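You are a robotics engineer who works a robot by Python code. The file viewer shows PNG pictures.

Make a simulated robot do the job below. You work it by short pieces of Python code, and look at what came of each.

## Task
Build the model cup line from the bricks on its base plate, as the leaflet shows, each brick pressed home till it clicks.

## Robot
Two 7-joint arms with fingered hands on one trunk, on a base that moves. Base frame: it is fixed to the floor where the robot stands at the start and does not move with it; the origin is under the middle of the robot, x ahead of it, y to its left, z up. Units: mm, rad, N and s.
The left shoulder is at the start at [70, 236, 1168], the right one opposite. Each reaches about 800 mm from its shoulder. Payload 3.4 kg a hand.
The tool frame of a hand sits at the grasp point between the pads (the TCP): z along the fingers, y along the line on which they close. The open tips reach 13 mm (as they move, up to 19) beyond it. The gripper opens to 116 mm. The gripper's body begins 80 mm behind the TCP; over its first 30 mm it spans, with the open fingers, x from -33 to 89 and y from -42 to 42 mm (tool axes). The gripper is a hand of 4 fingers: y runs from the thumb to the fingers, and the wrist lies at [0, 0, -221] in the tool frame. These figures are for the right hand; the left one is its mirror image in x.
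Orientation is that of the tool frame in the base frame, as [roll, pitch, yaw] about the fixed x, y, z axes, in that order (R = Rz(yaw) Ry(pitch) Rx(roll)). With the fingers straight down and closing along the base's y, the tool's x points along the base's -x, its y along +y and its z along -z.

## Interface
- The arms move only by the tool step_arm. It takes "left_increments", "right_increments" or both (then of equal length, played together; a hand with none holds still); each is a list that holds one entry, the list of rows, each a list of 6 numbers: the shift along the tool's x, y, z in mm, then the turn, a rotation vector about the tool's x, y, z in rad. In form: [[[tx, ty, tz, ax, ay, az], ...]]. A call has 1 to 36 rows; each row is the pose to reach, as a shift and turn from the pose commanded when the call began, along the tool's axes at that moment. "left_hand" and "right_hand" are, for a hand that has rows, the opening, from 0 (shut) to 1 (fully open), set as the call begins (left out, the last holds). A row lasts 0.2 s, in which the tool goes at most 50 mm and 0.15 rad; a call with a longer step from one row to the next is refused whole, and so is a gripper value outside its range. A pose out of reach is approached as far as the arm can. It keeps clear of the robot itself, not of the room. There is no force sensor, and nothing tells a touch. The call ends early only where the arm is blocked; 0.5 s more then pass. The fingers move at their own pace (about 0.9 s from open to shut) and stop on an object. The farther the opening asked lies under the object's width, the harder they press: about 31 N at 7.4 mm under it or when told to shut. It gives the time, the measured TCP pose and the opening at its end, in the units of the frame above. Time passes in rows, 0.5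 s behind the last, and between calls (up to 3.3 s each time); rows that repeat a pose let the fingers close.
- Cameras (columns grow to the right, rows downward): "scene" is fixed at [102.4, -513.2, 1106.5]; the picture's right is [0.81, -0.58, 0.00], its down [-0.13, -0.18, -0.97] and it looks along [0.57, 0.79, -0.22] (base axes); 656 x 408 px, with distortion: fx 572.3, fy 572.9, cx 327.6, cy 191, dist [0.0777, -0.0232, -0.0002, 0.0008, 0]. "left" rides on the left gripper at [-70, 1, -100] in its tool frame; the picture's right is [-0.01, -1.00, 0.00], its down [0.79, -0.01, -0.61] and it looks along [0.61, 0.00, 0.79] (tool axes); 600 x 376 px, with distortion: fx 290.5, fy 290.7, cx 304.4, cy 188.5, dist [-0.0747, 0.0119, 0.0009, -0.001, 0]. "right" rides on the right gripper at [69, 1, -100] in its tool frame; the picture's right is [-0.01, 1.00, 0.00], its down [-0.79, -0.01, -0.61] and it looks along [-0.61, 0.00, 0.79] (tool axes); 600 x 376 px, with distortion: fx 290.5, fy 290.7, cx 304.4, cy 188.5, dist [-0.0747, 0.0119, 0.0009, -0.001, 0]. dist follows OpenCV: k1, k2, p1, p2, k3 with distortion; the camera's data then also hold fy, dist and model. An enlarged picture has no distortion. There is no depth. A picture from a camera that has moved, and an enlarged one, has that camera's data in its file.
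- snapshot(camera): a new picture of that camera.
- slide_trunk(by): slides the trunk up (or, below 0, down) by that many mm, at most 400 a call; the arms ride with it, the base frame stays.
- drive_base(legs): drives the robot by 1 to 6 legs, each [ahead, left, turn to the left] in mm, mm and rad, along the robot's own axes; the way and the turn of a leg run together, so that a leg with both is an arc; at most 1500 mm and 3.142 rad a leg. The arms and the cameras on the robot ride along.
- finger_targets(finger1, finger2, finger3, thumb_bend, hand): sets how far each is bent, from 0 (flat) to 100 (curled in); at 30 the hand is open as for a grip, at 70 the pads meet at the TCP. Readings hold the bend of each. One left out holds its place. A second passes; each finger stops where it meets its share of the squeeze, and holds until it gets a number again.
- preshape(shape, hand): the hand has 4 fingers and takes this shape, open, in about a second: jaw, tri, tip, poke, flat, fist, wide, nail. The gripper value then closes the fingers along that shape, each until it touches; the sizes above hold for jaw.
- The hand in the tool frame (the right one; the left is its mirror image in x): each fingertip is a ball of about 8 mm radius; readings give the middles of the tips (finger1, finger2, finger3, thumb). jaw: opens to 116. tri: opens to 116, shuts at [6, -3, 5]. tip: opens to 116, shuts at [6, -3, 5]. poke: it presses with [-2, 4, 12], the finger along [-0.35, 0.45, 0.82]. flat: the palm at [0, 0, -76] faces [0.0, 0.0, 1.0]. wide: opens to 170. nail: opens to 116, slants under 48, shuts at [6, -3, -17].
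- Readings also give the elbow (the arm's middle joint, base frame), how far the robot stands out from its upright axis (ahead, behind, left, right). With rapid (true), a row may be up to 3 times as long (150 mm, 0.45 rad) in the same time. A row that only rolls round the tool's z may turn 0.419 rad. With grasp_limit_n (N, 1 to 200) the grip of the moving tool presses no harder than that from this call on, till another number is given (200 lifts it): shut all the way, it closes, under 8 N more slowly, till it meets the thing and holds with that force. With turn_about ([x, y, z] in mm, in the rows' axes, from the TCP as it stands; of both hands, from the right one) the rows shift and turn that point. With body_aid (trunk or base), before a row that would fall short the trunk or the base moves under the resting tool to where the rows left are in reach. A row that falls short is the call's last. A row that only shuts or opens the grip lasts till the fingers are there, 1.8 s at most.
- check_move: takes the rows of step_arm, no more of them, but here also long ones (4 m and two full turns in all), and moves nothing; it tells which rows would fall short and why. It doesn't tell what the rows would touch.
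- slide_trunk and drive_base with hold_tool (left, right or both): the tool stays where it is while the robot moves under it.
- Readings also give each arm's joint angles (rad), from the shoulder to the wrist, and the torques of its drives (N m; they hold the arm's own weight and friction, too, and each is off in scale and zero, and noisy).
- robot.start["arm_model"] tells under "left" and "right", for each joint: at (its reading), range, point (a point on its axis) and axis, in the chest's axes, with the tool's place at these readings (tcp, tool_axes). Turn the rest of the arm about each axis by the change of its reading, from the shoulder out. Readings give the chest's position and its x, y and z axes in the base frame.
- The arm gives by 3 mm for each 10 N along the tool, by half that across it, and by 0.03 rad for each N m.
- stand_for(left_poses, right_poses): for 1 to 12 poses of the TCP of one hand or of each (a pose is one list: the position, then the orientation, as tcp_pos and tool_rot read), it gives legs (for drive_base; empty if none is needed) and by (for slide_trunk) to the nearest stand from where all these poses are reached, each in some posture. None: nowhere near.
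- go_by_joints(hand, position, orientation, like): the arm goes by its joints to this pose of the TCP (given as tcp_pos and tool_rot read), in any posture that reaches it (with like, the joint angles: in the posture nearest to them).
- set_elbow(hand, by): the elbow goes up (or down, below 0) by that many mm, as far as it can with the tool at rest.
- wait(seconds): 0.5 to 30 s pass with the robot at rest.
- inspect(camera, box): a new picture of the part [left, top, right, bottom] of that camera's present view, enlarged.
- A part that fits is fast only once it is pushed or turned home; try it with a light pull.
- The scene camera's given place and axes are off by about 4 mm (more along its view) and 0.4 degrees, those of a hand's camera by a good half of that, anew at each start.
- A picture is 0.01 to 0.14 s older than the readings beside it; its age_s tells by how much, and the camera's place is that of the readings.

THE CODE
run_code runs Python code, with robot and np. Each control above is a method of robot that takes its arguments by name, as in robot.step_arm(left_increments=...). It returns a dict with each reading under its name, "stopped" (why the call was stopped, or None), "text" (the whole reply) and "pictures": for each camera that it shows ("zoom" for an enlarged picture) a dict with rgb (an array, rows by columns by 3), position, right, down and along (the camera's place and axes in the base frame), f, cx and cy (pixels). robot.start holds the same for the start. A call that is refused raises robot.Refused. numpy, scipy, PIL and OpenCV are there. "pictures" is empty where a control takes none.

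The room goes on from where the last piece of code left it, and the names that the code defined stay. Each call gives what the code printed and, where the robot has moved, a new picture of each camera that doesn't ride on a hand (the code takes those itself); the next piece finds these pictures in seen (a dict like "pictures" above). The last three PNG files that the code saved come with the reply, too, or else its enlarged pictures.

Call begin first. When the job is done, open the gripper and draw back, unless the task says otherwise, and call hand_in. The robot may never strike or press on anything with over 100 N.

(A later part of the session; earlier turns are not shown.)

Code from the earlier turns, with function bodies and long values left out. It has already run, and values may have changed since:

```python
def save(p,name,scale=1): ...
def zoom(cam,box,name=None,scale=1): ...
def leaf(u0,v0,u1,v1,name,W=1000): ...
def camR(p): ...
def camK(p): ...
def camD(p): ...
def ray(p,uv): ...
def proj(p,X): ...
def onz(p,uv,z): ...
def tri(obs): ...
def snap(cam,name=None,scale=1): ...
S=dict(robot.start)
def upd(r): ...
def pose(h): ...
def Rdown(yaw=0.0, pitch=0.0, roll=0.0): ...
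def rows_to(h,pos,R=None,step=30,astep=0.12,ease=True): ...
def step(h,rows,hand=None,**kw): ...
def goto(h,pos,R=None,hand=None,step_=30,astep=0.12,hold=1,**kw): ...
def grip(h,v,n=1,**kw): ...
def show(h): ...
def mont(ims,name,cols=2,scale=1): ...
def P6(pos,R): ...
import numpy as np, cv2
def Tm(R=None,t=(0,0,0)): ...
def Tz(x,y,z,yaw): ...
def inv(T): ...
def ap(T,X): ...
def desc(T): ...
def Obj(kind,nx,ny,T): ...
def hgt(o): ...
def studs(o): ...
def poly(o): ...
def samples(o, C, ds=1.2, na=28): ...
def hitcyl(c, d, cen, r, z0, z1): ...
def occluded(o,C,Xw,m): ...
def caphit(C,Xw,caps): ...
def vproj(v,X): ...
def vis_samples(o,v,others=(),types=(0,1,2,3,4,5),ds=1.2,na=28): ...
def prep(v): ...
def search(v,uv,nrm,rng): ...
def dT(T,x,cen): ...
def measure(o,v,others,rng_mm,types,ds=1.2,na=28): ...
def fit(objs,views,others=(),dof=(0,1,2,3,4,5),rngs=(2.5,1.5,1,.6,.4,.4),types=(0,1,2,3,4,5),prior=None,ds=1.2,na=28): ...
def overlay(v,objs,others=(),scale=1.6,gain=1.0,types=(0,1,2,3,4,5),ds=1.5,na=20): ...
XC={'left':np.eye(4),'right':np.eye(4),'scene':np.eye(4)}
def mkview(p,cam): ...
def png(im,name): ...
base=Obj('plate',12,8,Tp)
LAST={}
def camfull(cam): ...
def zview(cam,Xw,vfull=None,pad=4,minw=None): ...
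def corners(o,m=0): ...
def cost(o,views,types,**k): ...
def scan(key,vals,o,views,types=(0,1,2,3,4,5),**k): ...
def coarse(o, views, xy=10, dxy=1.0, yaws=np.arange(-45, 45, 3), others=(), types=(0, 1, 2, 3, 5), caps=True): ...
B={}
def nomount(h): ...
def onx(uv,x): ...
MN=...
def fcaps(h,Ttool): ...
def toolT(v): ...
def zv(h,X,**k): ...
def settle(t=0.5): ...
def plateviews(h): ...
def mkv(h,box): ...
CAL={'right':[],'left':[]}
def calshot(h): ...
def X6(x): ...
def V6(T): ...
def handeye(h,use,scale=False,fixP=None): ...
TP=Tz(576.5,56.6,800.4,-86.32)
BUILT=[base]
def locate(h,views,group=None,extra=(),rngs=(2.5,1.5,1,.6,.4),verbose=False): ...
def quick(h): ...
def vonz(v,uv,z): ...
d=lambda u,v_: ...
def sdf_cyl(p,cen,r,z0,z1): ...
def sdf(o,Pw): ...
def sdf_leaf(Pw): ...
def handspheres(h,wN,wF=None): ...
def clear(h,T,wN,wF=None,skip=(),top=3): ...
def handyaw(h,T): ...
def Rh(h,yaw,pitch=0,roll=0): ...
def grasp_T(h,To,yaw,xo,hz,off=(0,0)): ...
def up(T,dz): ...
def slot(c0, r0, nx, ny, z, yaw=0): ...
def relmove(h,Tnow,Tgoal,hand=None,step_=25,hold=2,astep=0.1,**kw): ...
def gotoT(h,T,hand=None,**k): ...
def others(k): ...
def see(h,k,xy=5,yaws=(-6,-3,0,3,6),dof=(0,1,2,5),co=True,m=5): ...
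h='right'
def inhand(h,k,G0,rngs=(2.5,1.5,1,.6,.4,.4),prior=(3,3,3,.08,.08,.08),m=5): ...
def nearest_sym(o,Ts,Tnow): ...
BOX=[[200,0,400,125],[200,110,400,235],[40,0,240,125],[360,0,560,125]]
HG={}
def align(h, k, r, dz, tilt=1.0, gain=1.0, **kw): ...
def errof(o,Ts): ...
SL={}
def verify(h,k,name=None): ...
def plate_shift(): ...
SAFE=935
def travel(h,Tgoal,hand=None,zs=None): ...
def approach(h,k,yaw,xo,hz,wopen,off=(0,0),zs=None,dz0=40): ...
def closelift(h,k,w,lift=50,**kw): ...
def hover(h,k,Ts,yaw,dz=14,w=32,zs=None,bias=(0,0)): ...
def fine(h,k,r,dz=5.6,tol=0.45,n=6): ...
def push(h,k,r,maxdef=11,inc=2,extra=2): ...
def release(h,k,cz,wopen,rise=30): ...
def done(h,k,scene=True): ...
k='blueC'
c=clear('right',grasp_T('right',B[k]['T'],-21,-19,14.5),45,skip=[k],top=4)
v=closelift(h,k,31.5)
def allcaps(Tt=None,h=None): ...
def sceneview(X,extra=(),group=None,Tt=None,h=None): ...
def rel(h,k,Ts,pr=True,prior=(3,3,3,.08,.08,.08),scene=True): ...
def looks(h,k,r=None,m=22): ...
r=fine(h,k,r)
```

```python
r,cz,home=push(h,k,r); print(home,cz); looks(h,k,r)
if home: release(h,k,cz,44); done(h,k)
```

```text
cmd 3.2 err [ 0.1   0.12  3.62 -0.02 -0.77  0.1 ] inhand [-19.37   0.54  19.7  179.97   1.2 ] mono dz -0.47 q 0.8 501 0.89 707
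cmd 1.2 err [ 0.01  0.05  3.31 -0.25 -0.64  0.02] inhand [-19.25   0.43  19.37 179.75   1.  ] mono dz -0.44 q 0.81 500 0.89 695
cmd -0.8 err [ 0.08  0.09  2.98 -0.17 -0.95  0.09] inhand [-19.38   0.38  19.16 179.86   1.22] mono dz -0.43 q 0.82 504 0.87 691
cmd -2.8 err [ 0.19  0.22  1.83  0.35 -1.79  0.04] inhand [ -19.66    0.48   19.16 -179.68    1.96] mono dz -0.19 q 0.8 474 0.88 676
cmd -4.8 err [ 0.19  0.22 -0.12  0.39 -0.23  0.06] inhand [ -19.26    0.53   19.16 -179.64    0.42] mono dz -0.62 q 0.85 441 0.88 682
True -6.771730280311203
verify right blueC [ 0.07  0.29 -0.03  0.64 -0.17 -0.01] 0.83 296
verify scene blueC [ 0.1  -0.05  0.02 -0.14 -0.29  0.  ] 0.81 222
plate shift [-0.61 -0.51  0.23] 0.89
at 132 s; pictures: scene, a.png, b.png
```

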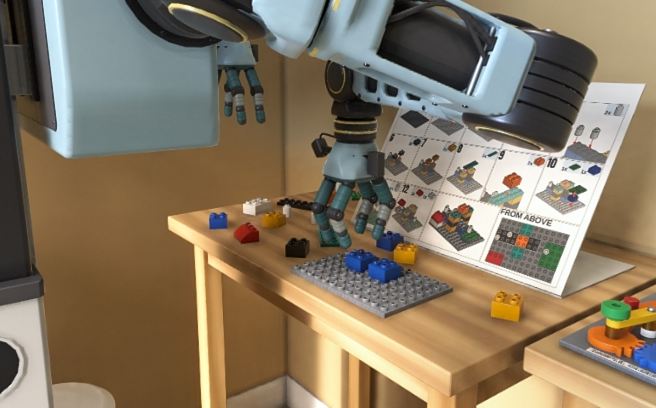

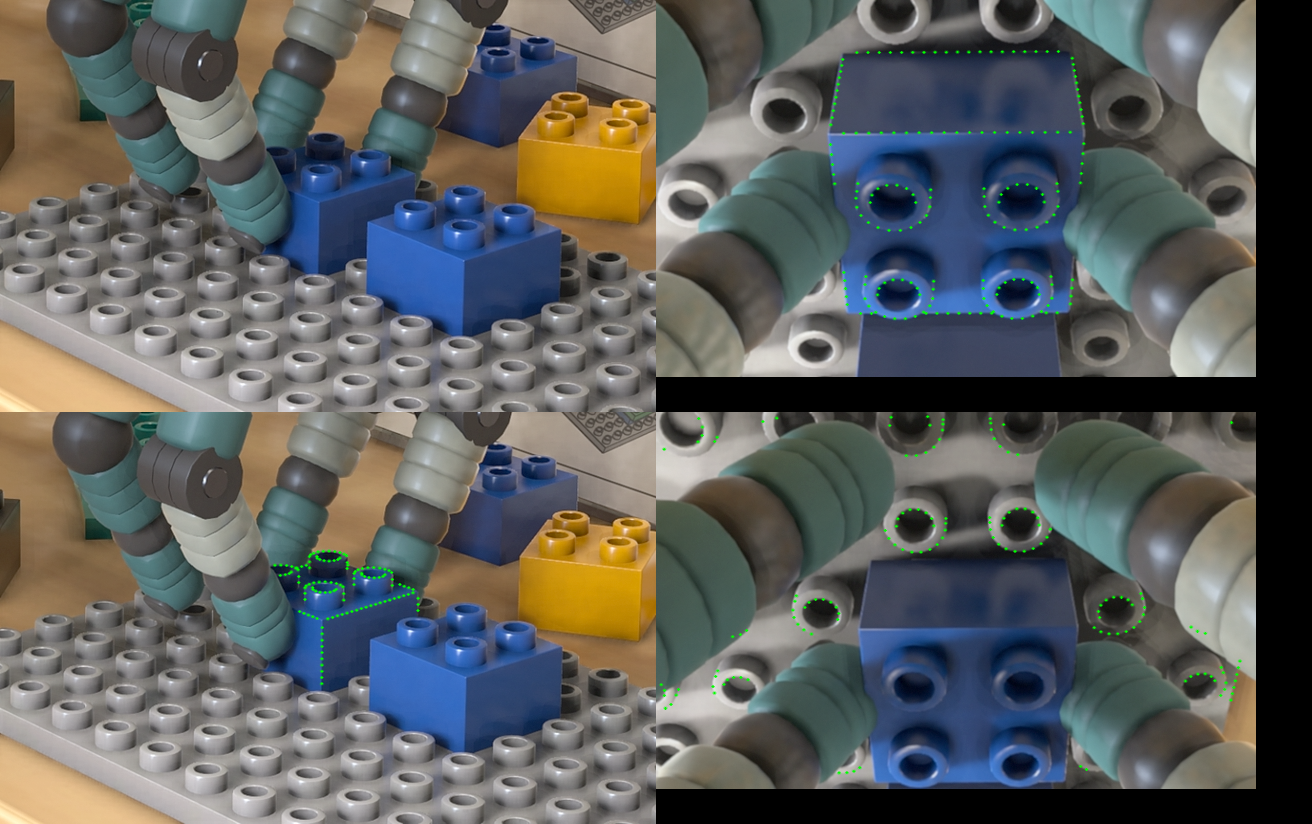

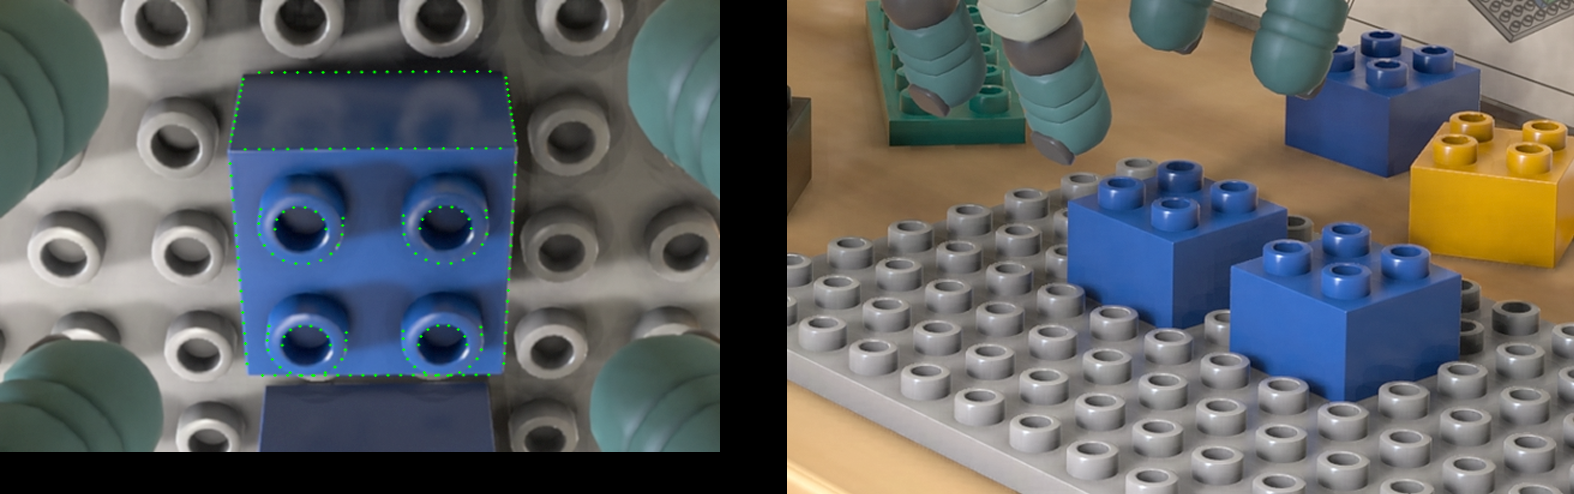

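```python
def park(h):
    T=Tm(Rh(h,0),[600,-200,985]) if h=='right' else Tm(Rh(h,0),[575,440,985])
    travel(h,T,zs=960)
park('right'); print(S['right_elbow'],S['right_joint angles'])
h='left'
def calshot(h):
    settle(); vf,vs_=plateviews(h); cp=[dict(o,T=o['T'].copy()) for o in BUILT]; o=cp[0]; T0=o['T'].copy()
    coarse(o,[vf],xy=6,yaws=[-1,0,1],types=(0,2,3,5)); D=o['T']@inv(T0)
    for b in cp[1:]: b['T']=D@b['T']
    fit(cp,[vf],rngs=(2,1.5,1)); f=fit(cp,vs_,rngs=(1.2,.8,.5,.4),na=16)
    pos,R=pose(h); CAL[h].append(dict(Tcp=Tm(R,pos),Trep=vf['Trep'],CO=inv(vf['T'])@o['T'],q=S[h+'_joint angles']))
    print(f['n'],f['rms'],f['inl'],desc(o['T']),'| cam-tcp',desc(inv(Tm(R,pos))@vf['Trep']@inv(MN[h])),np.array(S[h+'_joint angles']))
goto(h,[545,60,960],Rh(h,0))
for pos,ang in [([545,60,905],(0,0,0)),([560,110,905],(-35,0,0)),([580,120,905],(-80,0,0)),([560,30,905],(20,0,0)),([555,60,905],(0,15,0)),([555,60,905],(0,-15,0)),([550,60,905],(0,0,15)),([550,60,905],(0,0,-15)),([570,60,880],(0,0,0))]:
    goto(h,pos,Rh(h,*ang)); calshot(h)
for use in(['tcp'],['cam'],['tcp','cam']): x=handeye('left',use)
x2=handeye('left',['tcp','cam'],fixP=TP)
png(overlay(LAST['left'],[],scale=1.5),'a.png')
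```

```text
[351.3, -376.6, 1167.5] [1.253, 1.482, -1.127, 2.203, 1.63, -1.693, -0.848]
2934 0.065 0.88 [573.33  57.12 798.14   0.12   0.09 -86.14] | cam-tcp [-0.42 -0.8   1.27  0.08  0.1  -0.  ] [ 2.37 -0.26 -2.24  1.88 -0.73  0.71  3.02]
2616 0.066 0.86 [573.34  58.23 799.19   0.01   0.1  -86.13] | cam-tcp [ 0.27 -0.66  0.34 -0.06  0.09  0.06] [ 2.3  -0.05 -2.27  2.   -0.94  0.75  2.45]
2380 0.087 0.64 [576.21  62.06 798.23  -0.02   0.07 -86.2 ] | cam-tcp [-0.63 -1.38  0.57  0.18  0.22  0.07] [ 2.17  0.07 -2.22  1.96 -1.11  0.87  1.7 ]
2784 0.063 0.86 [573.04  56.95 798.76   0.09   0.03 -86.01] | cam-tcp [-0.7  -0.82 -0.    0.03  0.07 -0.01] [ 2.33 -0.29 -2.25  1.77 -0.7   0.74  3.01]
2783 0.064 0.87 [573.05  56.99 798.75   0.09   0.02 -86.01] | cam-tcp [-0.7  -0.89  0.    0.03  0.07  0.  ] [ 2.33 -0.29 -2.25  1.77 -0.7   0.74  3.01]
2755 0.07 0.89 [572.93  56.32 799.     0.19   0.1  -86.1 ] | cam-tcp [ 0.09 -1.67  1.42  0.14  0.01  0.13] [ 2.12 -0.15 -2.24  1.64 -0.6   0.97  2.75]
2612 0.063 0.88 [573.32  57.04 799.4    0.05   0.16 -86.08] | cam-tcp [-0.18 -0.83 -1.34  0.23 -0.05  0.16] [ 2.24 -0.31 -2.22  1.66 -0.69  1.    2.93]
2628 0.068 0.85 [572.65  56.32 798.16   0.05   0.03 -86.18] | cam-tcp [-1.11 -1.34  0.45  0.06  0.01  0.12] [ 2.36 -0.1  -2.31  2.04 -0.81  0.41  2.98]
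2463 0.062 0.87 [573.21  56.5  799.06   0.11   0.09 -86.14] | cam-tcp [ 0.18 -1.85  0.88  0.12  0.04  0.05] [ 2.29 -0.29 -2.32  1.79 -0.72  0.68  2.95]
['tcp'] X [ 1.77  4.04  0.91 -0.01 -0.02  0.06] plate [577.18  57.35 800.71 -86.1 ] scale 0.0000 rms [0.25 0.68 0.6  0.08 0.13 0.08] sd [0.56 0.85 1.1  0.45 0.46 1.32] 0.0500
['cam'] X [ 0.61  3.94  1.87  0.06 -0.1   0.02] plate [577.11  57.07 799.4  -86.19] scale 0.0000 rms [0.35 0.49 0.51 0.05 0.08 0.07] sd [0.56 0.85 1.1  0.45 0.46 1.32] 0.0500
['tcp', 'cam'] X [ 1.25  4.16  1.27  0.03 -0.07  0.06] plate [577.2   57.24 800.25 -86.16] scale 0.0000 rms [0.36 0.82 0.6  0.08 0.11 0.08] sd [0.41 0.64 0.84 0.32 0.33 1.  ] 0.0500
['tcp', 'cam'] X [ 0.83  3.83  0.87  0.03 -0.16  0.18] plate [577.5   55.5  800.   -86.25] scale 0.0000 rms [0.63 0.8  0.58 0.08 0.11 0.08] sd [0.15 0.15 0.14 0.   0.   0.  ] 0.0500
at 159 s; pictures: scene, a.png
```

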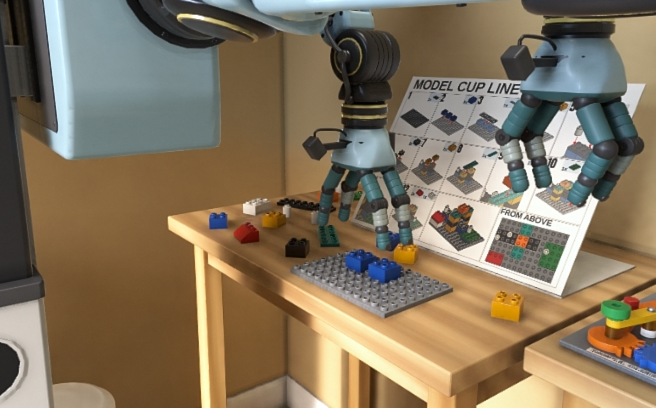

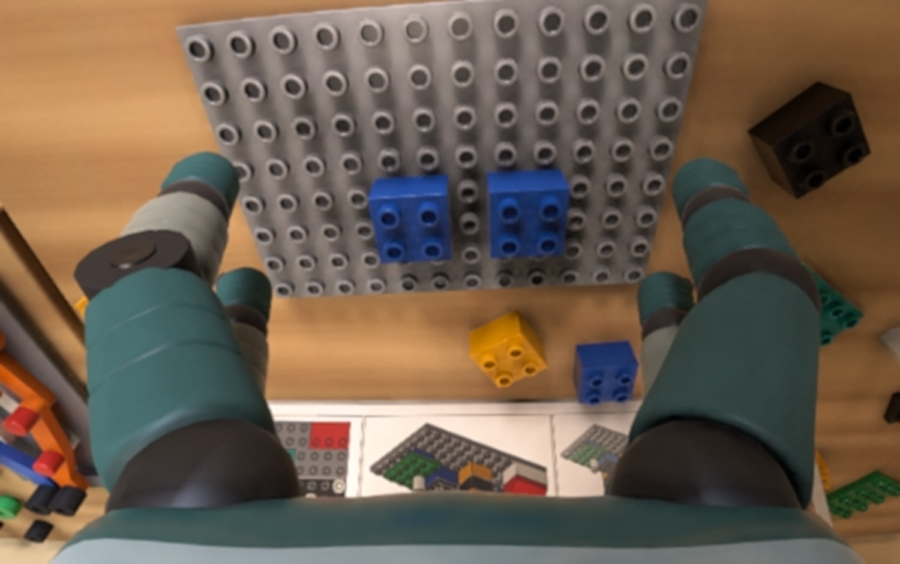

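```python
XC['left']=X6((x[:6]+x2[:6])/2)
k='blueA'
for yw in(-27,-117): print(yw,clear(h,grasp_T(h,B[k]['T'],yw,-19,14.5),46,skip=[k]))
goto(h,[570,100,935],Rh(h,-60))
v=approach(h,k,-27,-19,14.5,46,zs=900); print(S['left_joint angles']); png(overlay(zv(h,corners(B[k],22)),B[k]),'a.png')
```

```text
-27 [('table', 6.3), ('red', 27.5), ('white', 51.0)]
-117 [('table', 6.3), ('white', 27.5), ('yelA', 29.2)]
yaw -27 clear [('table', 6.3), ('red', 27.5), ('white', 51.0)]
time: 164.0
left_tcp_pos: [529.9, 319.8, 907.8]
left_tool_rot: [3.137, 0.009, -0.663]
left_gripper_width: 44.9
left_shape: jaw
left_bend: [54.0, 54.0, 54.0, 55.0]
left_fingertips: [[-18.0, 30.7, 4.9], [19.6, 30.9, 5.1], [18.6, -31.4, 5.1], [-19.0, -31.3, 5.3]]
left_joint angles: [2.391, 0.887, -2.564, 2.512, -1.491, 1.019, 2.26]
left_joint torques: [5.61, -2.37, 4.06, -0.86, -0.15, -0.05, 0.02]
left_elbow: [446.1, 564.8, 1288.3]
left hand out of reach, approached as far as the arm can: row 1 (row 1: joint 3, 4 at its end (1 is at the shoulder); short by 18.0 mm and 0.035 rad)
right_tcp_pos: [598.3, -202.1, 984.3]
right_tool_rot: [3.139, -0.008, 3.134]
right_gripper_width: 44.5
right_shape: jaw
right_bend: [55.0, 55.0, 55.0, 55.0]
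right_fingertips: [[18.6, 29.2, 4.6], [-19.3, 29.9, 4.0], [-18.5, -30.9, 3.9], [18.8, -29.5, 3.9]]
right_joint angles: [1.302, 1.48, -1.164, 2.201, 1.641, -1.702, -0.845]
right_joint torques: [5.71, 2.2, 5.52, 0.19, 0.02, -0.06, -0.07]
right_elbow: [355.2, -379.3, 1167.4]
left joints allow a turn about the tool's z of: [5.236, -0.698]
trunk travel left (down, up): [-677.0, 263.0]
robot x, y, heading: [233.0, 126.3, -0.001]
stands out: [420.0, 263.0, 511.0, 573.0]
chest position: [234.1, 126.8, 1169.5]
chest axes: [[1.0, -0.0028, -0.0018], [0.0028, 1.0, 0.0006], [0.0018, -0.0006, 1.0]]
Traceback (most recent call last):
  File "code37", line 6, in <module>
    v=approach(h,k,-27,-19,14.5,46,zs=900); print(S['left_joint angles']); png(overlay(zv(h,corners(B[k],22)),B[k]),'a.png')
  File "code31", line 13, in approach
    travel(h,up(Tg,dz0),hand=wopen/116,zs=zs)
    ~~~~~~^^^^^^^^^^^^^^^^^^^^^^^^^^^^^^^^^^^
  File "code31", line 10, in travel
    if np.linalg.norm(e[:3])>6 or np.linalg.norm(e[3:])>.04: print(r['text']); raise RuntimeError('travel fell short %s'%e)
                                                                               ^^^^^^^^^^^^^^^^^^^^^^^^^^^^^^^^^^^^^^^^^^^^
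RuntimeError: travel fell short [-85.91 -66.79  48.77   0.     0.01  -0.19]
at 164 s; pictures: scene
```

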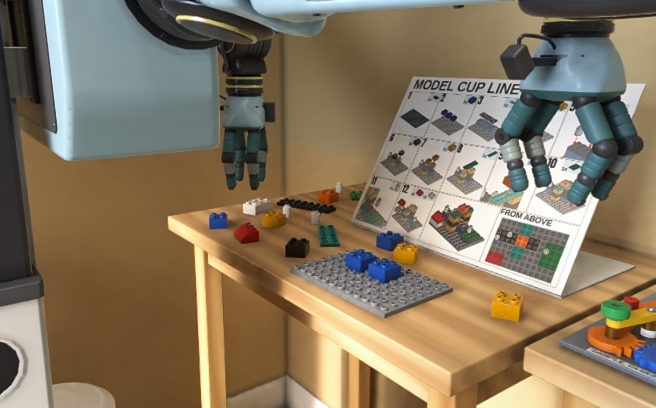

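```python
def chk(h,Ts_):
    p0,R0=pose(h); T0=Tm(R0,p0); rows=[list(map(float,V6(inv(T0)@T))) for T in Ts_]
    t=robot.check_move(**{h+'_increments':[rows]})['text']; return t.split('\n')[0]
def travel(h,Tgoal,hand=None,zs=None):
    zs=zs or SAFE; p,R=pose(h); z=max(zs,Tgoal[2,3])
    way=([Tm(R,[p[0],p[1],zs])] if p[2]<zs-3 else [])+[Tm(Tgoal[:3,:3],[Tgoal[0,3],Tgoal[1,3],z])]+([Tgoal] if z>Tgoal[2,3]+1 else [])
    t=chk(h,way)
    if 'every row' not in t: print(t); raise RuntimeError('not in reach')
    for i,T in enumerate(way):
        r=gotoT(h,T,hand if (i>0 or p[2]>=zs-3) else None,hold=1 if i==len(way)-1 else 0)
        e=V6(inv(Tm(pose(h)[1],pose(h)[0]))@T)
        if np.linalg.norm(e[:3])>6 or np.linalg.norm(e[3:])>.04: print(r['text']); raise RuntimeError('travel fell short %s'%e)
r=upd(robot.slide_trunk(by=100)); show('left')
r=upd(robot.set_elbow(hand='left',by=-100)); print(r['text'])
Tg=grasp_T(h,B[k]['T'],-27,-19,14.5); print(chk(h,[up(Tg,90),Tg]))
```

```text
left [529.2, 318.4, 1008.0] [3.137, 0.009, -0.663] w 44.9 bend [54.0, 54.0, 54.0, 55.0] tips [[-18.0, 30.7, 4.9], [19.6, 30.9, 5.1], [18.6, -31.4, 5.1], [-19.0, -31.3, 5.3]]
time: 167.5
left_tcp_pos: [528.9, 318.0, 1008.3]
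left_tool_rot: [3.137, 0.009, -0.665]
left_gripper_width: 44.9
left_shape: jaw
left_bend: [54.0, 54.0, 54.0, 55.0]
left_fingertips: [[-18.0, 30.7, 4.9], [19.6, 30.9, 5.1], [18.6, -31.4, 5.1], [-19.0, -31.3, 5.3]]
left_joint angles: [1.794, 1.152, -1.977, 2.512, -1.674, 1.382, 2.26]
left_joint torques: [6.17, -0.6, 5.08, 0.08, 0.0, 0.08, -0.01]
left_elbow: [439.8, 605.1, 1292.5]
right_tcp_pos: [598.1, -202.1, 1084.5]
right_tool_rot: [3.139, -0.008, 3.134]
right_gripper_width: 44.5
right_shape: jaw
right_bend: [55.0, 55.0, 55.0, 55.0]
right_fingertips: [[18.6, 29.2, 4.6], [-19.3, 29.9, 4.0], [-18.5, -30.9, 3.9], [18.8, -29.5, 3.9]]
right_joint angles: [1.337, 1.484, -1.21, 2.203, 1.635, -1.689, -0.846]
right_joint torques: [6.12, 2.23, 5.71, 0.27, 0.08, -0.14, -0.03]
right_elbow: [352.4, -377.1, 1270.2]
trunk travel left (down, up): [-777.0, 163.0]
robot x, y, heading: [233.0, 126.3, -0.001]
stands out: [420.0, 263.0, 540.0, 573.0]
chest position: [234.1, 128.1, 1271.4]
chest axes: [[1.0, -0.0028, -0.0018], [0.0028, 1.0, 0.0004], [0.0018, -0.0004, 1.0]]
left hand would fall short: row 1 (row 1: joint 4 at its end (1 is at the shoulder); short by 136.0 mm and 0.175 rad; another posture of the arm reaches the last pose; with body_aid the robot looks for a place from which the rows are in reach)
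at 167 s; pictures: scene
```

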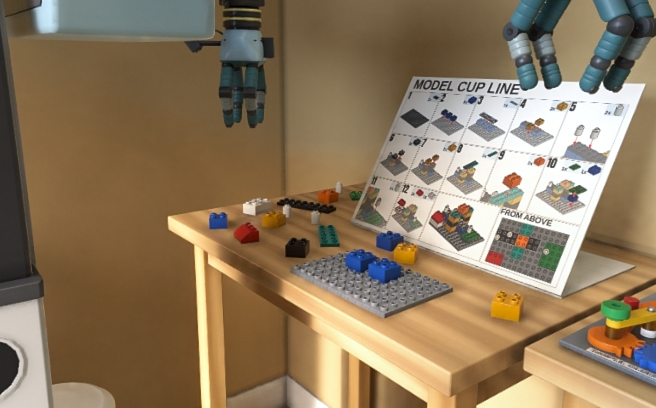

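```python
goto(h,[535,318,890],None); print(S['left_joint angles'])
v=approach(h,k,-27,-19,14.5,46,zs=885); print(S['left_joint angles']); png(overlay(zv(h,corners(B[k],22)),B[k]),'a.png')
```

```text
[1.491, 1.009, -2.119, 2.306, -2.039, 1.162, 2.316]
yaw -27 clear [('table', 6.3), ('red', 27.5), ('white', 51.0)]
seen [519.28 417.92 800.11   0.     0.   -27.31] 0.85 238
 grasp err [ 1.48 -0.08 -0.32  0.    0.08 -0.1 ] 0.97
 grasp err [ 0.27 -0.31  0.13  0.05  0.16 -0.21] 0.91
[1.241, 1.365, -2.143, 2.217, -2.267, 0.949, 2.201]
at 175 s; pictures: scene, a.png
```

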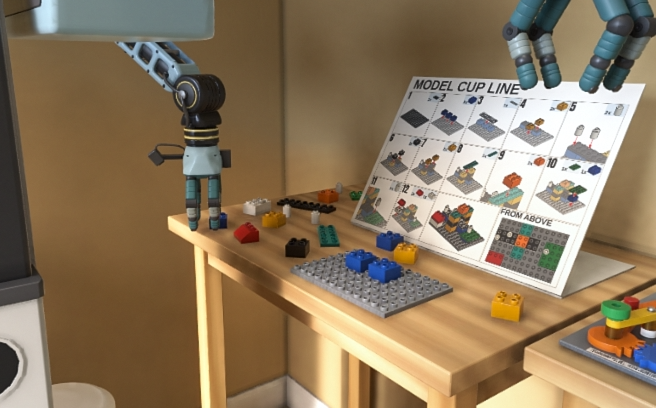

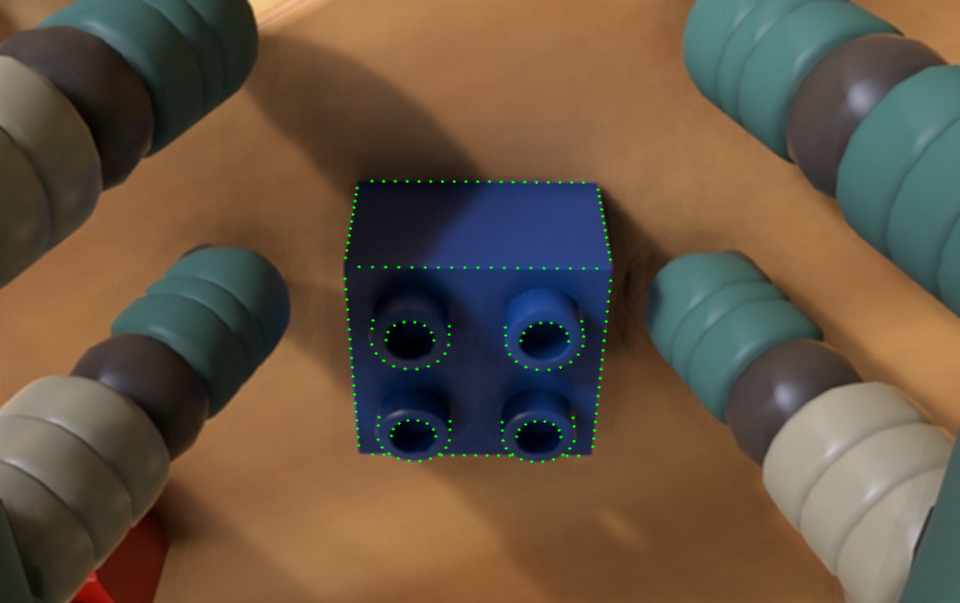

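```python
TOOLX={hh:inv(XC[hh])@inv(MN[hh]) for hh in MN}
def tipov(hh,box=(190,70,420,240)):
    v=mkv(hh,list(box)); T=toolT(v); s=1.3; im=cv2.resize(v['im'],None,fx=s,fy=s,interpolation=cv2.INTER_CUBIC); im=(255*(im/255.)**.75).astype(np.uint8); C=v['T'][:3,3]
    for t in S[hh+'_fingertips']:
        c=ap(T,t); d=c-C; d/=np.linalg.norm(d); a=np.cross(d,[0,0,1.]); a/=np.linalg.norm(a); b=np.cross(d,a); th=np.linspace(0,6.28,40)
        for p in (vproj(v,np.vstack([c,c+8*(np.cos(th)[:,None]*a+np.sin(th)[:,None]*b)]))+.5)*s-.5: cv2.circle(im,(int(p[0]*8),int(p[1]*8)),8,(0,255,0),-1,cv2.LINE_AA,3)
    return im
print(S['left_fingertips'],S['right_fingertips'])
mont([tipov('left'),tipov('right')],'a.png',1)
```

```text
[[-18.0, 30.7, 4.9], [19.6, 30.9, 5.1], [18.6, -31.4, 5.1], [-19.0, -31.3, 5.3]] [[18.6, 29.2, 4.6], [-19.3, 29.9, 4.0], [-18.5, -30.9, 3.9], [18.8, -29.5, 3.9]]
at 175 s; pictures: a.png
```

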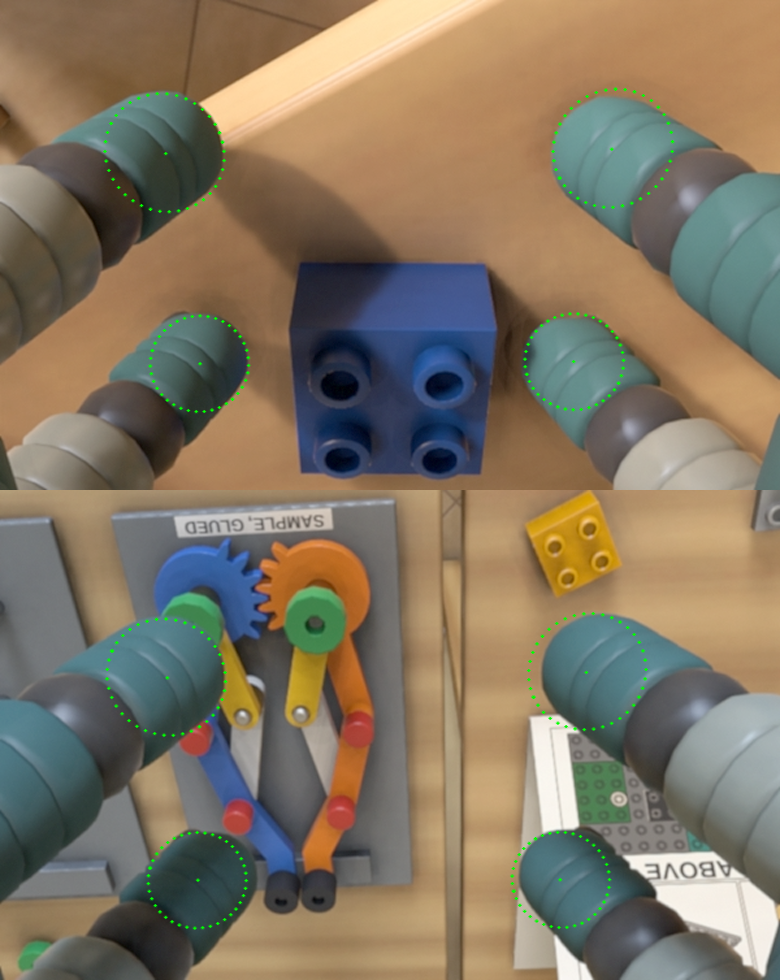

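```python
XC['right']=XC['right']@Tm(None,(-0.9,0,0)); TOOLX={hh:inv(XC[hh])@inv(MN[hh]) for hh in MN}
def recentre(h,k,yaw,xo,hz,off=(0,0),n=4,tx=0.6):
    for i in range(n):
        v,f=see(h,k,xy=3,yaws=(-2,0,2)); Tg=grasp_T(h,B[k]['T'],yaw,xo,hz,off); e=desc(inv(toolT(v))@Tg); print(' grasp err',e,f['inl'])
        if (abs(e[0])<tx and abs(e[1])<1.0 and abs(e[2])<0.8 and abs(e[5])<.7) or i==n-1: break
        relmove(h,toolT(v),Tg)
    HG[k]=inv(toolT(v))@B[k]['T']; return v
recentre(h,k,-27,-19,14.5)
v=closelift(h,k,31.5); png(overlay(v,B[k]),'b.png')
r=hover(h,k,slot(0,2,2,2,0),-86,dz=14,zs=880); print(S['left_joint angles'])
align(h,k,r,8); r=rel(h,k,SL[k]); r=fine(h,k,r); looks(h,k,r)
```

```text
grasp err [ 3.95 -1.19 -1.5   0.03  0.13  0.03] 0.96
 grasp err [ 0.38 -0.13  0.22  0.14 -0.38 -0.03] 0.93
closed [ 18.01  -0.02  18.92 179.95  -0.82   0.21] 0.83 [67.0, 60.0, 60.0, 64.0]
lifted [  18.94   -0.22   20.35 -179.92   -0.69    0.09] 0.9
yaw -86 [('base', 3.7), ('blkA', 6.1), ('table', 13.5)] [('blkA', 4.2), ('base', 4.4), ('table', 13.5)]
err [-2.07  0.48 14.16  0.12 -1.04 -0.31] inhand [ 18.57  -0.06  19.64 179.98  -0.22] mono dz -0.12 q 0.8 521 0.74 286
[1.283, 0.38, -1.937, 1.803, -1.97, 1.175, 1.618]
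err [ 1.79  1.84  5.96  0.04  0.44 -0.82] inhand [  18.04   -0.04   19.07 -179.79   -0.33] mono dz 0.21 q 0.74 420 0.53 169
err [ 1.44 -0.75  8.57 -0.49  0.66  0.44] inhand [  18.16    0.02   19.21 -179.96   -0.43] mono dz 0.06 q 0.72 456 0.52 237
err [-1.42 -0.44  5.52 -0.05 -0.44  0.81] inhand [ 18.55   0.08  19.64 179.77  -0.36] mono dz -0.30 q 0.81 500 0.91 245
err [-0.66 -0.01  5.83  0.08 -0.24 -0.24] inhand [ 18.69   0.1   19.76 179.65  -0.25] mono dz -0.40 q 0.79 497 0.88 250
err [ 0.14 -0.37  5.45 -0.01 -0.24  0.1 ] inhand [ 18.61   0.15  19.7  179.6   -0.32] mono dz -0.35 q 0.78 495 0.85 267
at 188 s; pictures: scene, b.png, a.png
```

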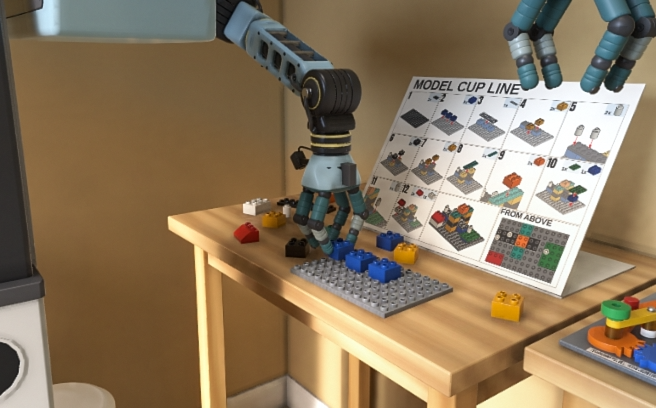

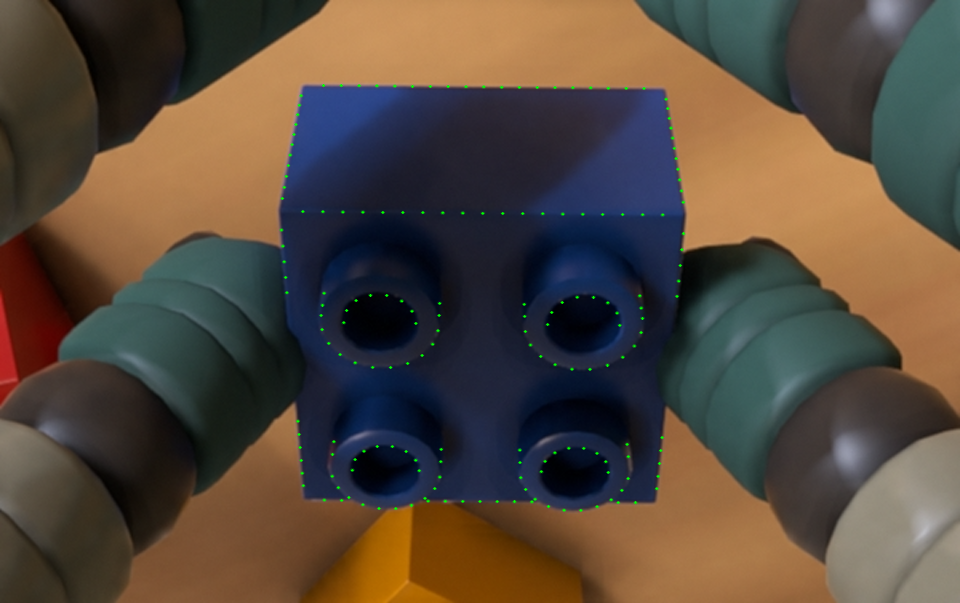

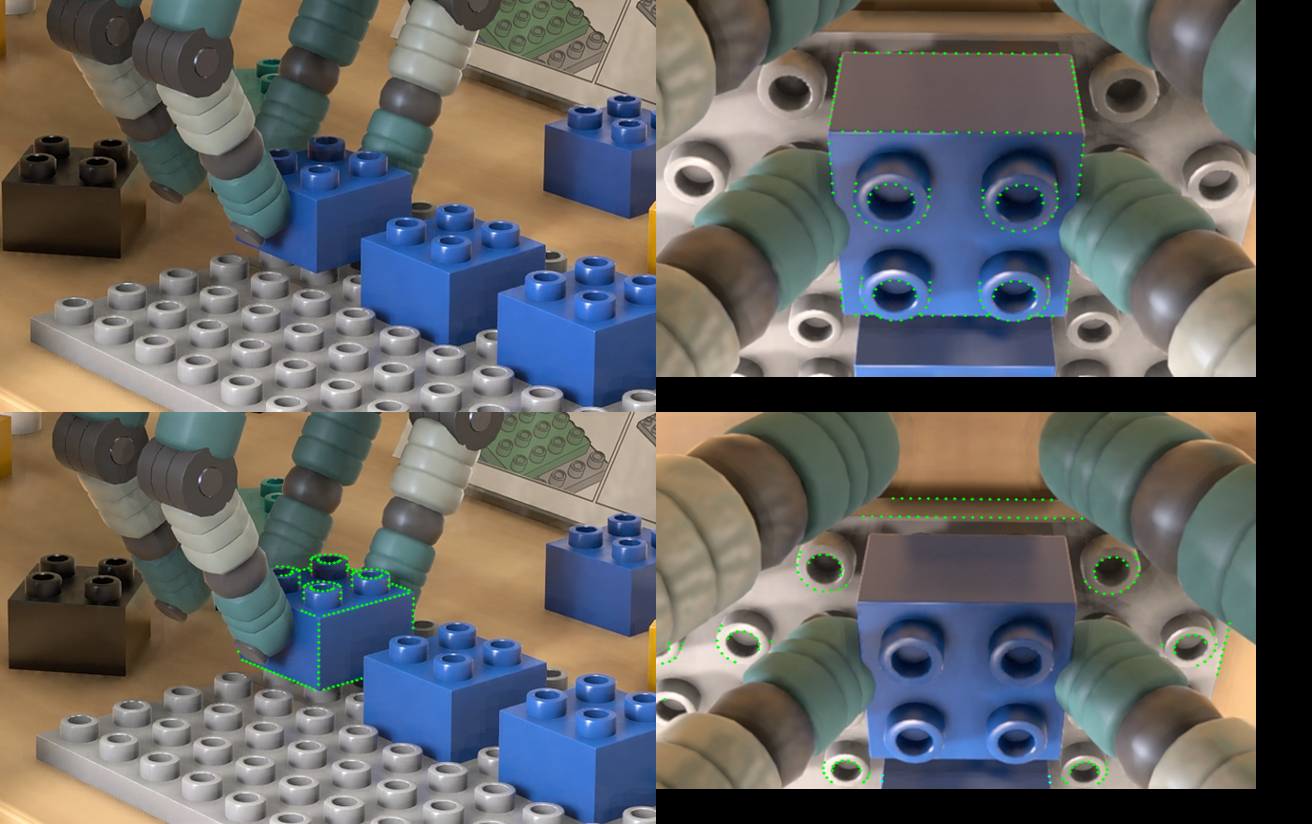

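```python
BOX=[[200,0,400,125],[200,110,400,235],[200,220,400,345],[40,0,240,125],[360,0,560,125]]
LD={}
def locate(h,views,group=None,extra=(),rngs=(2.5,1.5,1,.6,.4),verbose=False):
    group=group or BUILT; best=None
    loose=[o for o in B.values() if not any(o is g for g in group) and not any(o is e for e in extra) and np.linalg.norm(o['T'][:2,3]-TP[:2,3])<180]
    D0=LD.get(h,np.eye(4)); starts=[D0,np.eye(4)]+[Tm(None,d)@D0 for d in np.vstack([np.eye(3)*1.8,-np.eye(3)*1.8])]
    for i,D in enumerate(starts):
        cp=[dict(o,T=inv(D)@o['T']) for o in group]
        f=fit(cp,views,others=list(extra)+loose,rngs=rngs if i<2 else (1.5,1,.6,.4),na=16,ds=1.5,prior=[3,3,3,.01,.01,.01])
        if best is None or f['inl']*f['n']>best[0]: best=(f['inl']*f['n'],group[0]['T']@inv(cp[0]['T']),f)
        if best[2]['inl']>=0.8: break
    _,D,f=best
    if f['inl']>0.7: LD[h]=D
    for v in views:
        v['T']=D@v['T']
        if v.get('caps') and h!='scene': v['caps']=[(ap(D,p),ap(D,q),r) for p,q,r in v['caps']]
    return views[0]['T']@TOOLX[h] if h!='scene' else D,f
r=rel(h,k,SL[k])
if np.hypot(*r['E'][:2])>0.5: r=fine(h,k,r)
if r['f2']['inl']>0.75 and np.hypot(*r['E'][:2])<0.6:
    r,cz,home=push(h,k,r); print(home,cz); looks(h,k,r)
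    if home: release(h,k,cz,43); done(h,k)
```

```text
err [ 0.22 -0.3   5.46 -0.1  -0.22  0.07] inhand [ 18.72   0.14  19.77 179.61  -0.18] mono dz -0.39 q 0.79 495 0.89 1302
cmd 3.5 err [-0.03  0.05  3.86  0.28  0.27  0.38] inhand [ 18.51   0.02  19.68 179.98  -0.71] mono dz -0.39 q 0.83 494 0.88 1258
cmd 1.5 err [0.09 0.04 3.43 0.05 0.63 0.04] inhand [ 18.45   0.03  19.59 179.74  -1.12] mono dz -0.55 q 0.82 493 0.85 1260
cmd -0.5 err [ 0.06 -0.05  3.22 -0.09  1.12 -0.04] inhand [ 18.25   0.16  19.36 179.59  -1.71] mono dz -0.46 q 0.79 496 0.88 1260
cmd -2.5 err [0.1  0.13 2.77 0.35 1.29 0.13] inhand [ 18.23  -0.16  19.02 179.99  -2.05] mono dz -0.50 q 0.86 493 0.89 1263
cmd -4.5 err [0.03 0.14 0.79 0.47 0.56 0.2 ] inhand [  18.42   -0.15   19.07 -179.93   -1.37] mono dz -0.49 q 0.84 470 0.88 1250
cmd -6.5 err [ 0.18  0.22 -0.11  0.23 -0.03 -0.03] inhand [ 18.52  -0.21  18.92 179.85  -0.84] mono dz -0.91 q 0.86 454 0.88 1233
True -8.535882221561451
verify left blueA [ 0.31 -0.25 -1.03 -1.18 -0.5  -0.63] 0.72 202
verify scene blueA [ 0.03 -0.09  0.06 -0.28 -0.08  0.  ] 0.77 222
plate shift [-0.75 -0.26  0.38] 0.6
at 196 s; pictures: scene, a.png, b.png
```

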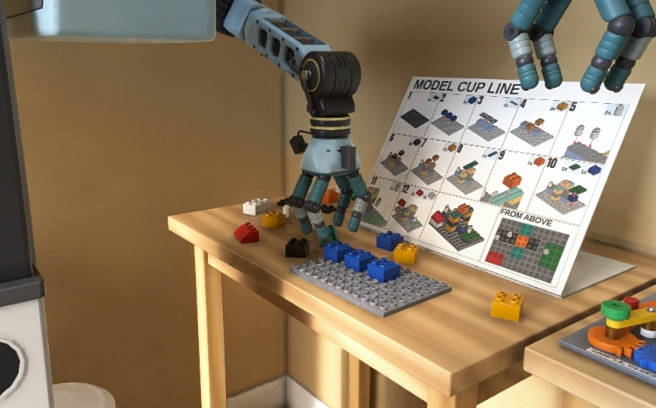

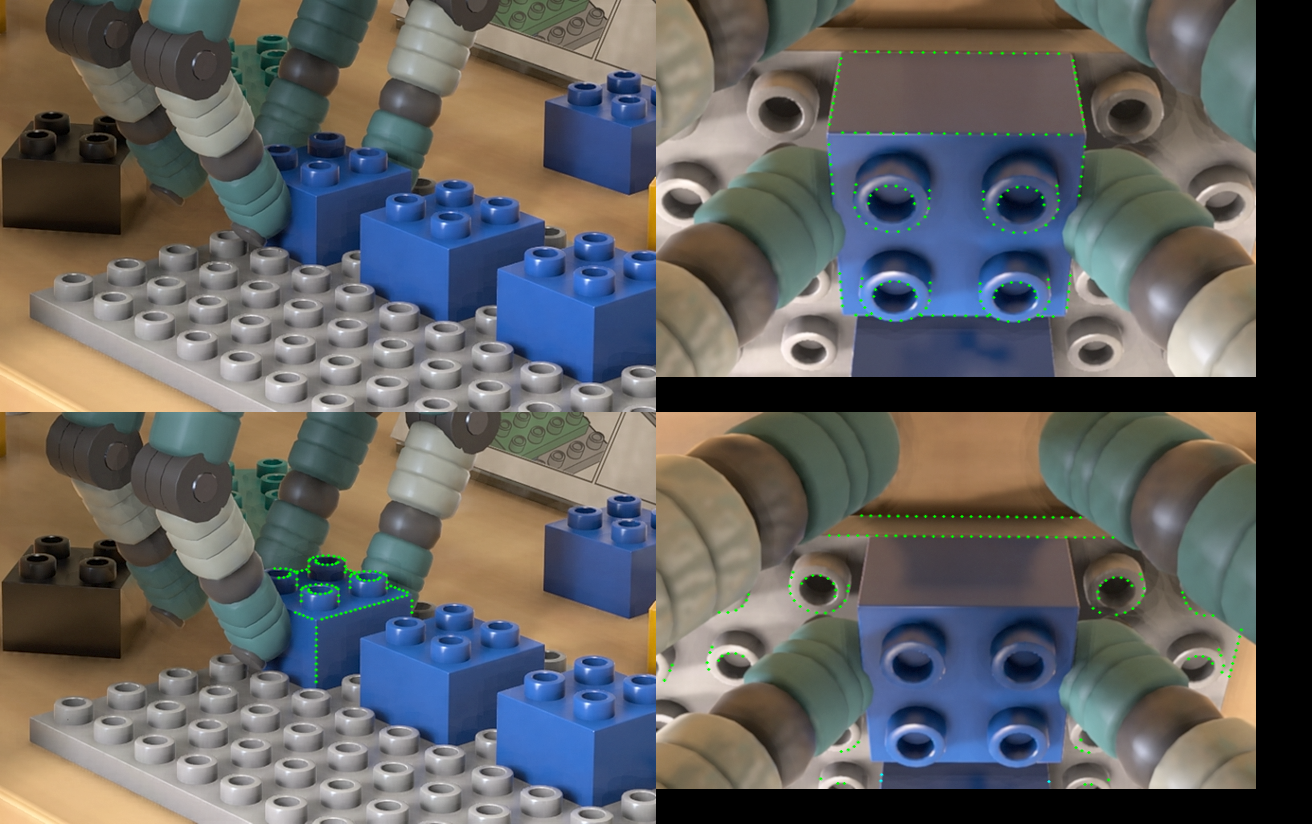

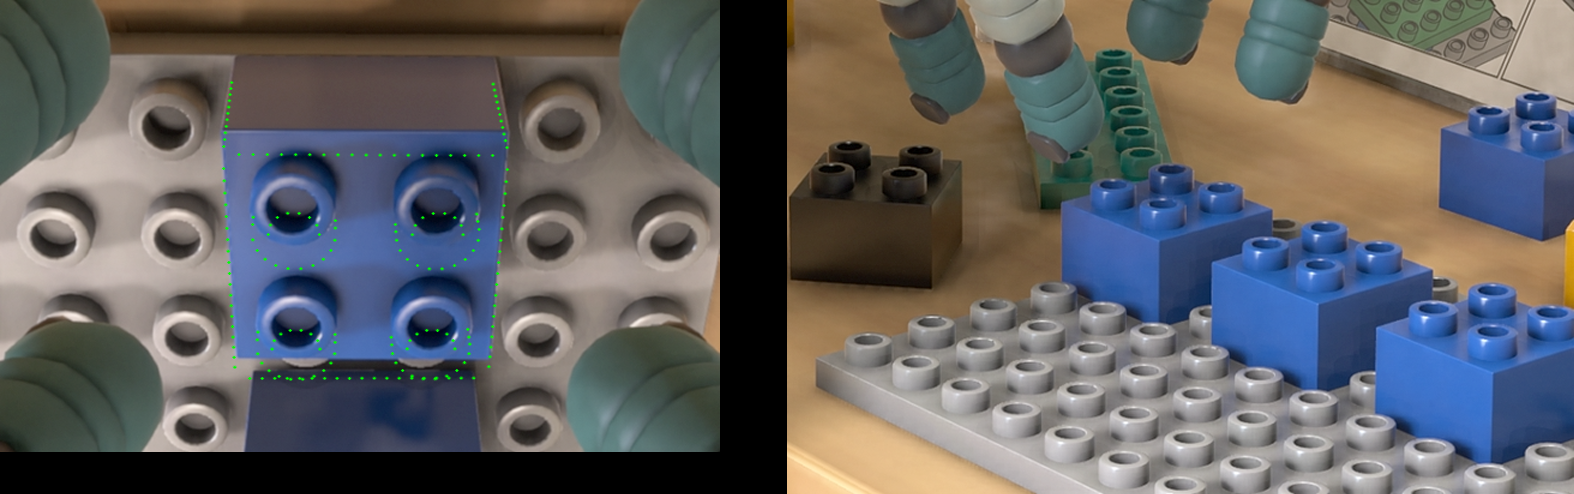

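```python
def moveworld(D):
    global TP
    for o in BUILT: o['T']=D@o['T']
    for kk in SL: SL[kk]=D@SL[kk]
    TP=base['T'].copy(); LD.clear()
def pyaw(): return np.degrees(np.arctan2(TP[1,0],TP[0,0]))
def errof(o,Ts):
    Ts=nearest_sym(o,Ts,o['T']); y=pyaw(); return desc(inv(Tz(*Ts[:3,3],y))@o['T']@inv(Tm(Ts[:3,:3]))@Tz(0,0,0,y))
def track(extra=(),force=False):
    camfull('scene'); v=zv('scene',corners(base,6)); v['caps']=allcaps(); best=None
    for mode in (0,1):
        cp=[dict(o,T=o['T'].copy()) for o in BUILT]
        if mode:
            T0=cp[0]['T'].copy(); coarse(cp[0],[v],xy=7,dxy=.7,yaws=np.arange(-3,3.1,.75),others=cp[1:]+list(extra),types=(0,1,2,3,5)); D=cp[0]['T']@inv(T0)
            for b in cp[1:]: b['T']=D@b['T']
        f=fit(cp,[v],others=extra,dof=(0,1,5),rngs=(1.5,1,.6,.5),na=16)
        if best is None or f['inl']>best[0]: best=(f['inl'],cp[0]['T']@inv(base['T']))
        if best[0]>0.82 and not force: break
    print('plate moved',desc(inv(TP)@best[1]@TP)[[0,1,5]],best[0],end=' '); moveworld(best[1]); print('now',desc(TP)[[0,1,5]])
def done(h,k,scene=True):
    B[k]['m']=0.3; track([B[k]]); B[k]['T']=nearest_sym(B[k],SL[k],B[k]['T'])
    v,o=verify(h,k); ims=[overlay(v,o,BUILT,scale=1.2,gain=1.3)]
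    if scene: v2_,o2=verify('scene',k); ims.append(overlay(v2_,[],scale=1.2,gain=1.3))
    mont(ims,'b.png')
    if not any(b is B[k] for b in BUILT): BUILT.append(B[k])
done(h,k)
```

```text
plate moved [-2.86 -0.54  0.45] 0.89 now [575.78  59.42 -85.87]
verify left blueA [-0.39  0.02  0.58 -0.14  0.15 -0.5 ] 0.9 296
verify scene blueA [ 0.01 -0.07  0.06 -0.21 -0.02 -0.  ] 0.73 222
at 196 s; pictures: b.png
```

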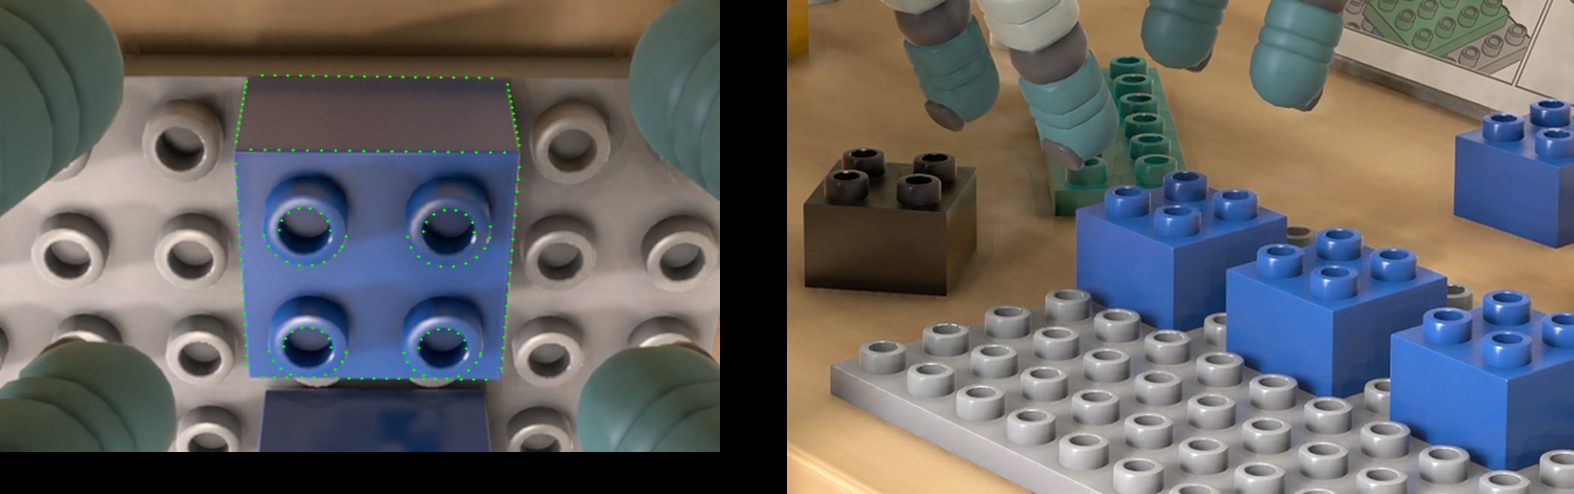

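```python
k='blkpl'
v=approach(h,k,-68,0,9.6,46,zs=880); print(S['left_joint angles']); png(overlay(zv(h,corners(B[k],10)),B[k],gain=1.4),'a.png')
png(overlay(zv('scene',corners(B[k],0)),[],gain=1.4),'b.png')
```

```text
yaw -68 clear [('table', 1.4), ('orange', 5.7), ('r1', 19.3)]
seen [723.26 439.36 799.87   0.     0.   -68.23] 0.62 621
 grasp err [-0.23  1.07 -0.71 -0.14  0.16  0.05] 0.75
 grasp err [-1.27 -0.26  0.35  0.39 -0.06  0.1 ] 0.62
 grasp err [ 2.09  0.15 -0.37 -0.14 -0.08 -0.34] 0.76
 grasp err [-1.27 -0.07  0.21 -0.02 -0.12  0.14] 0.75
[1.281, 0.846, -1.901, 1.36, -1.663, 0.997, 0.963]
at 205 s; pictures: scene, a.png, b.png
```

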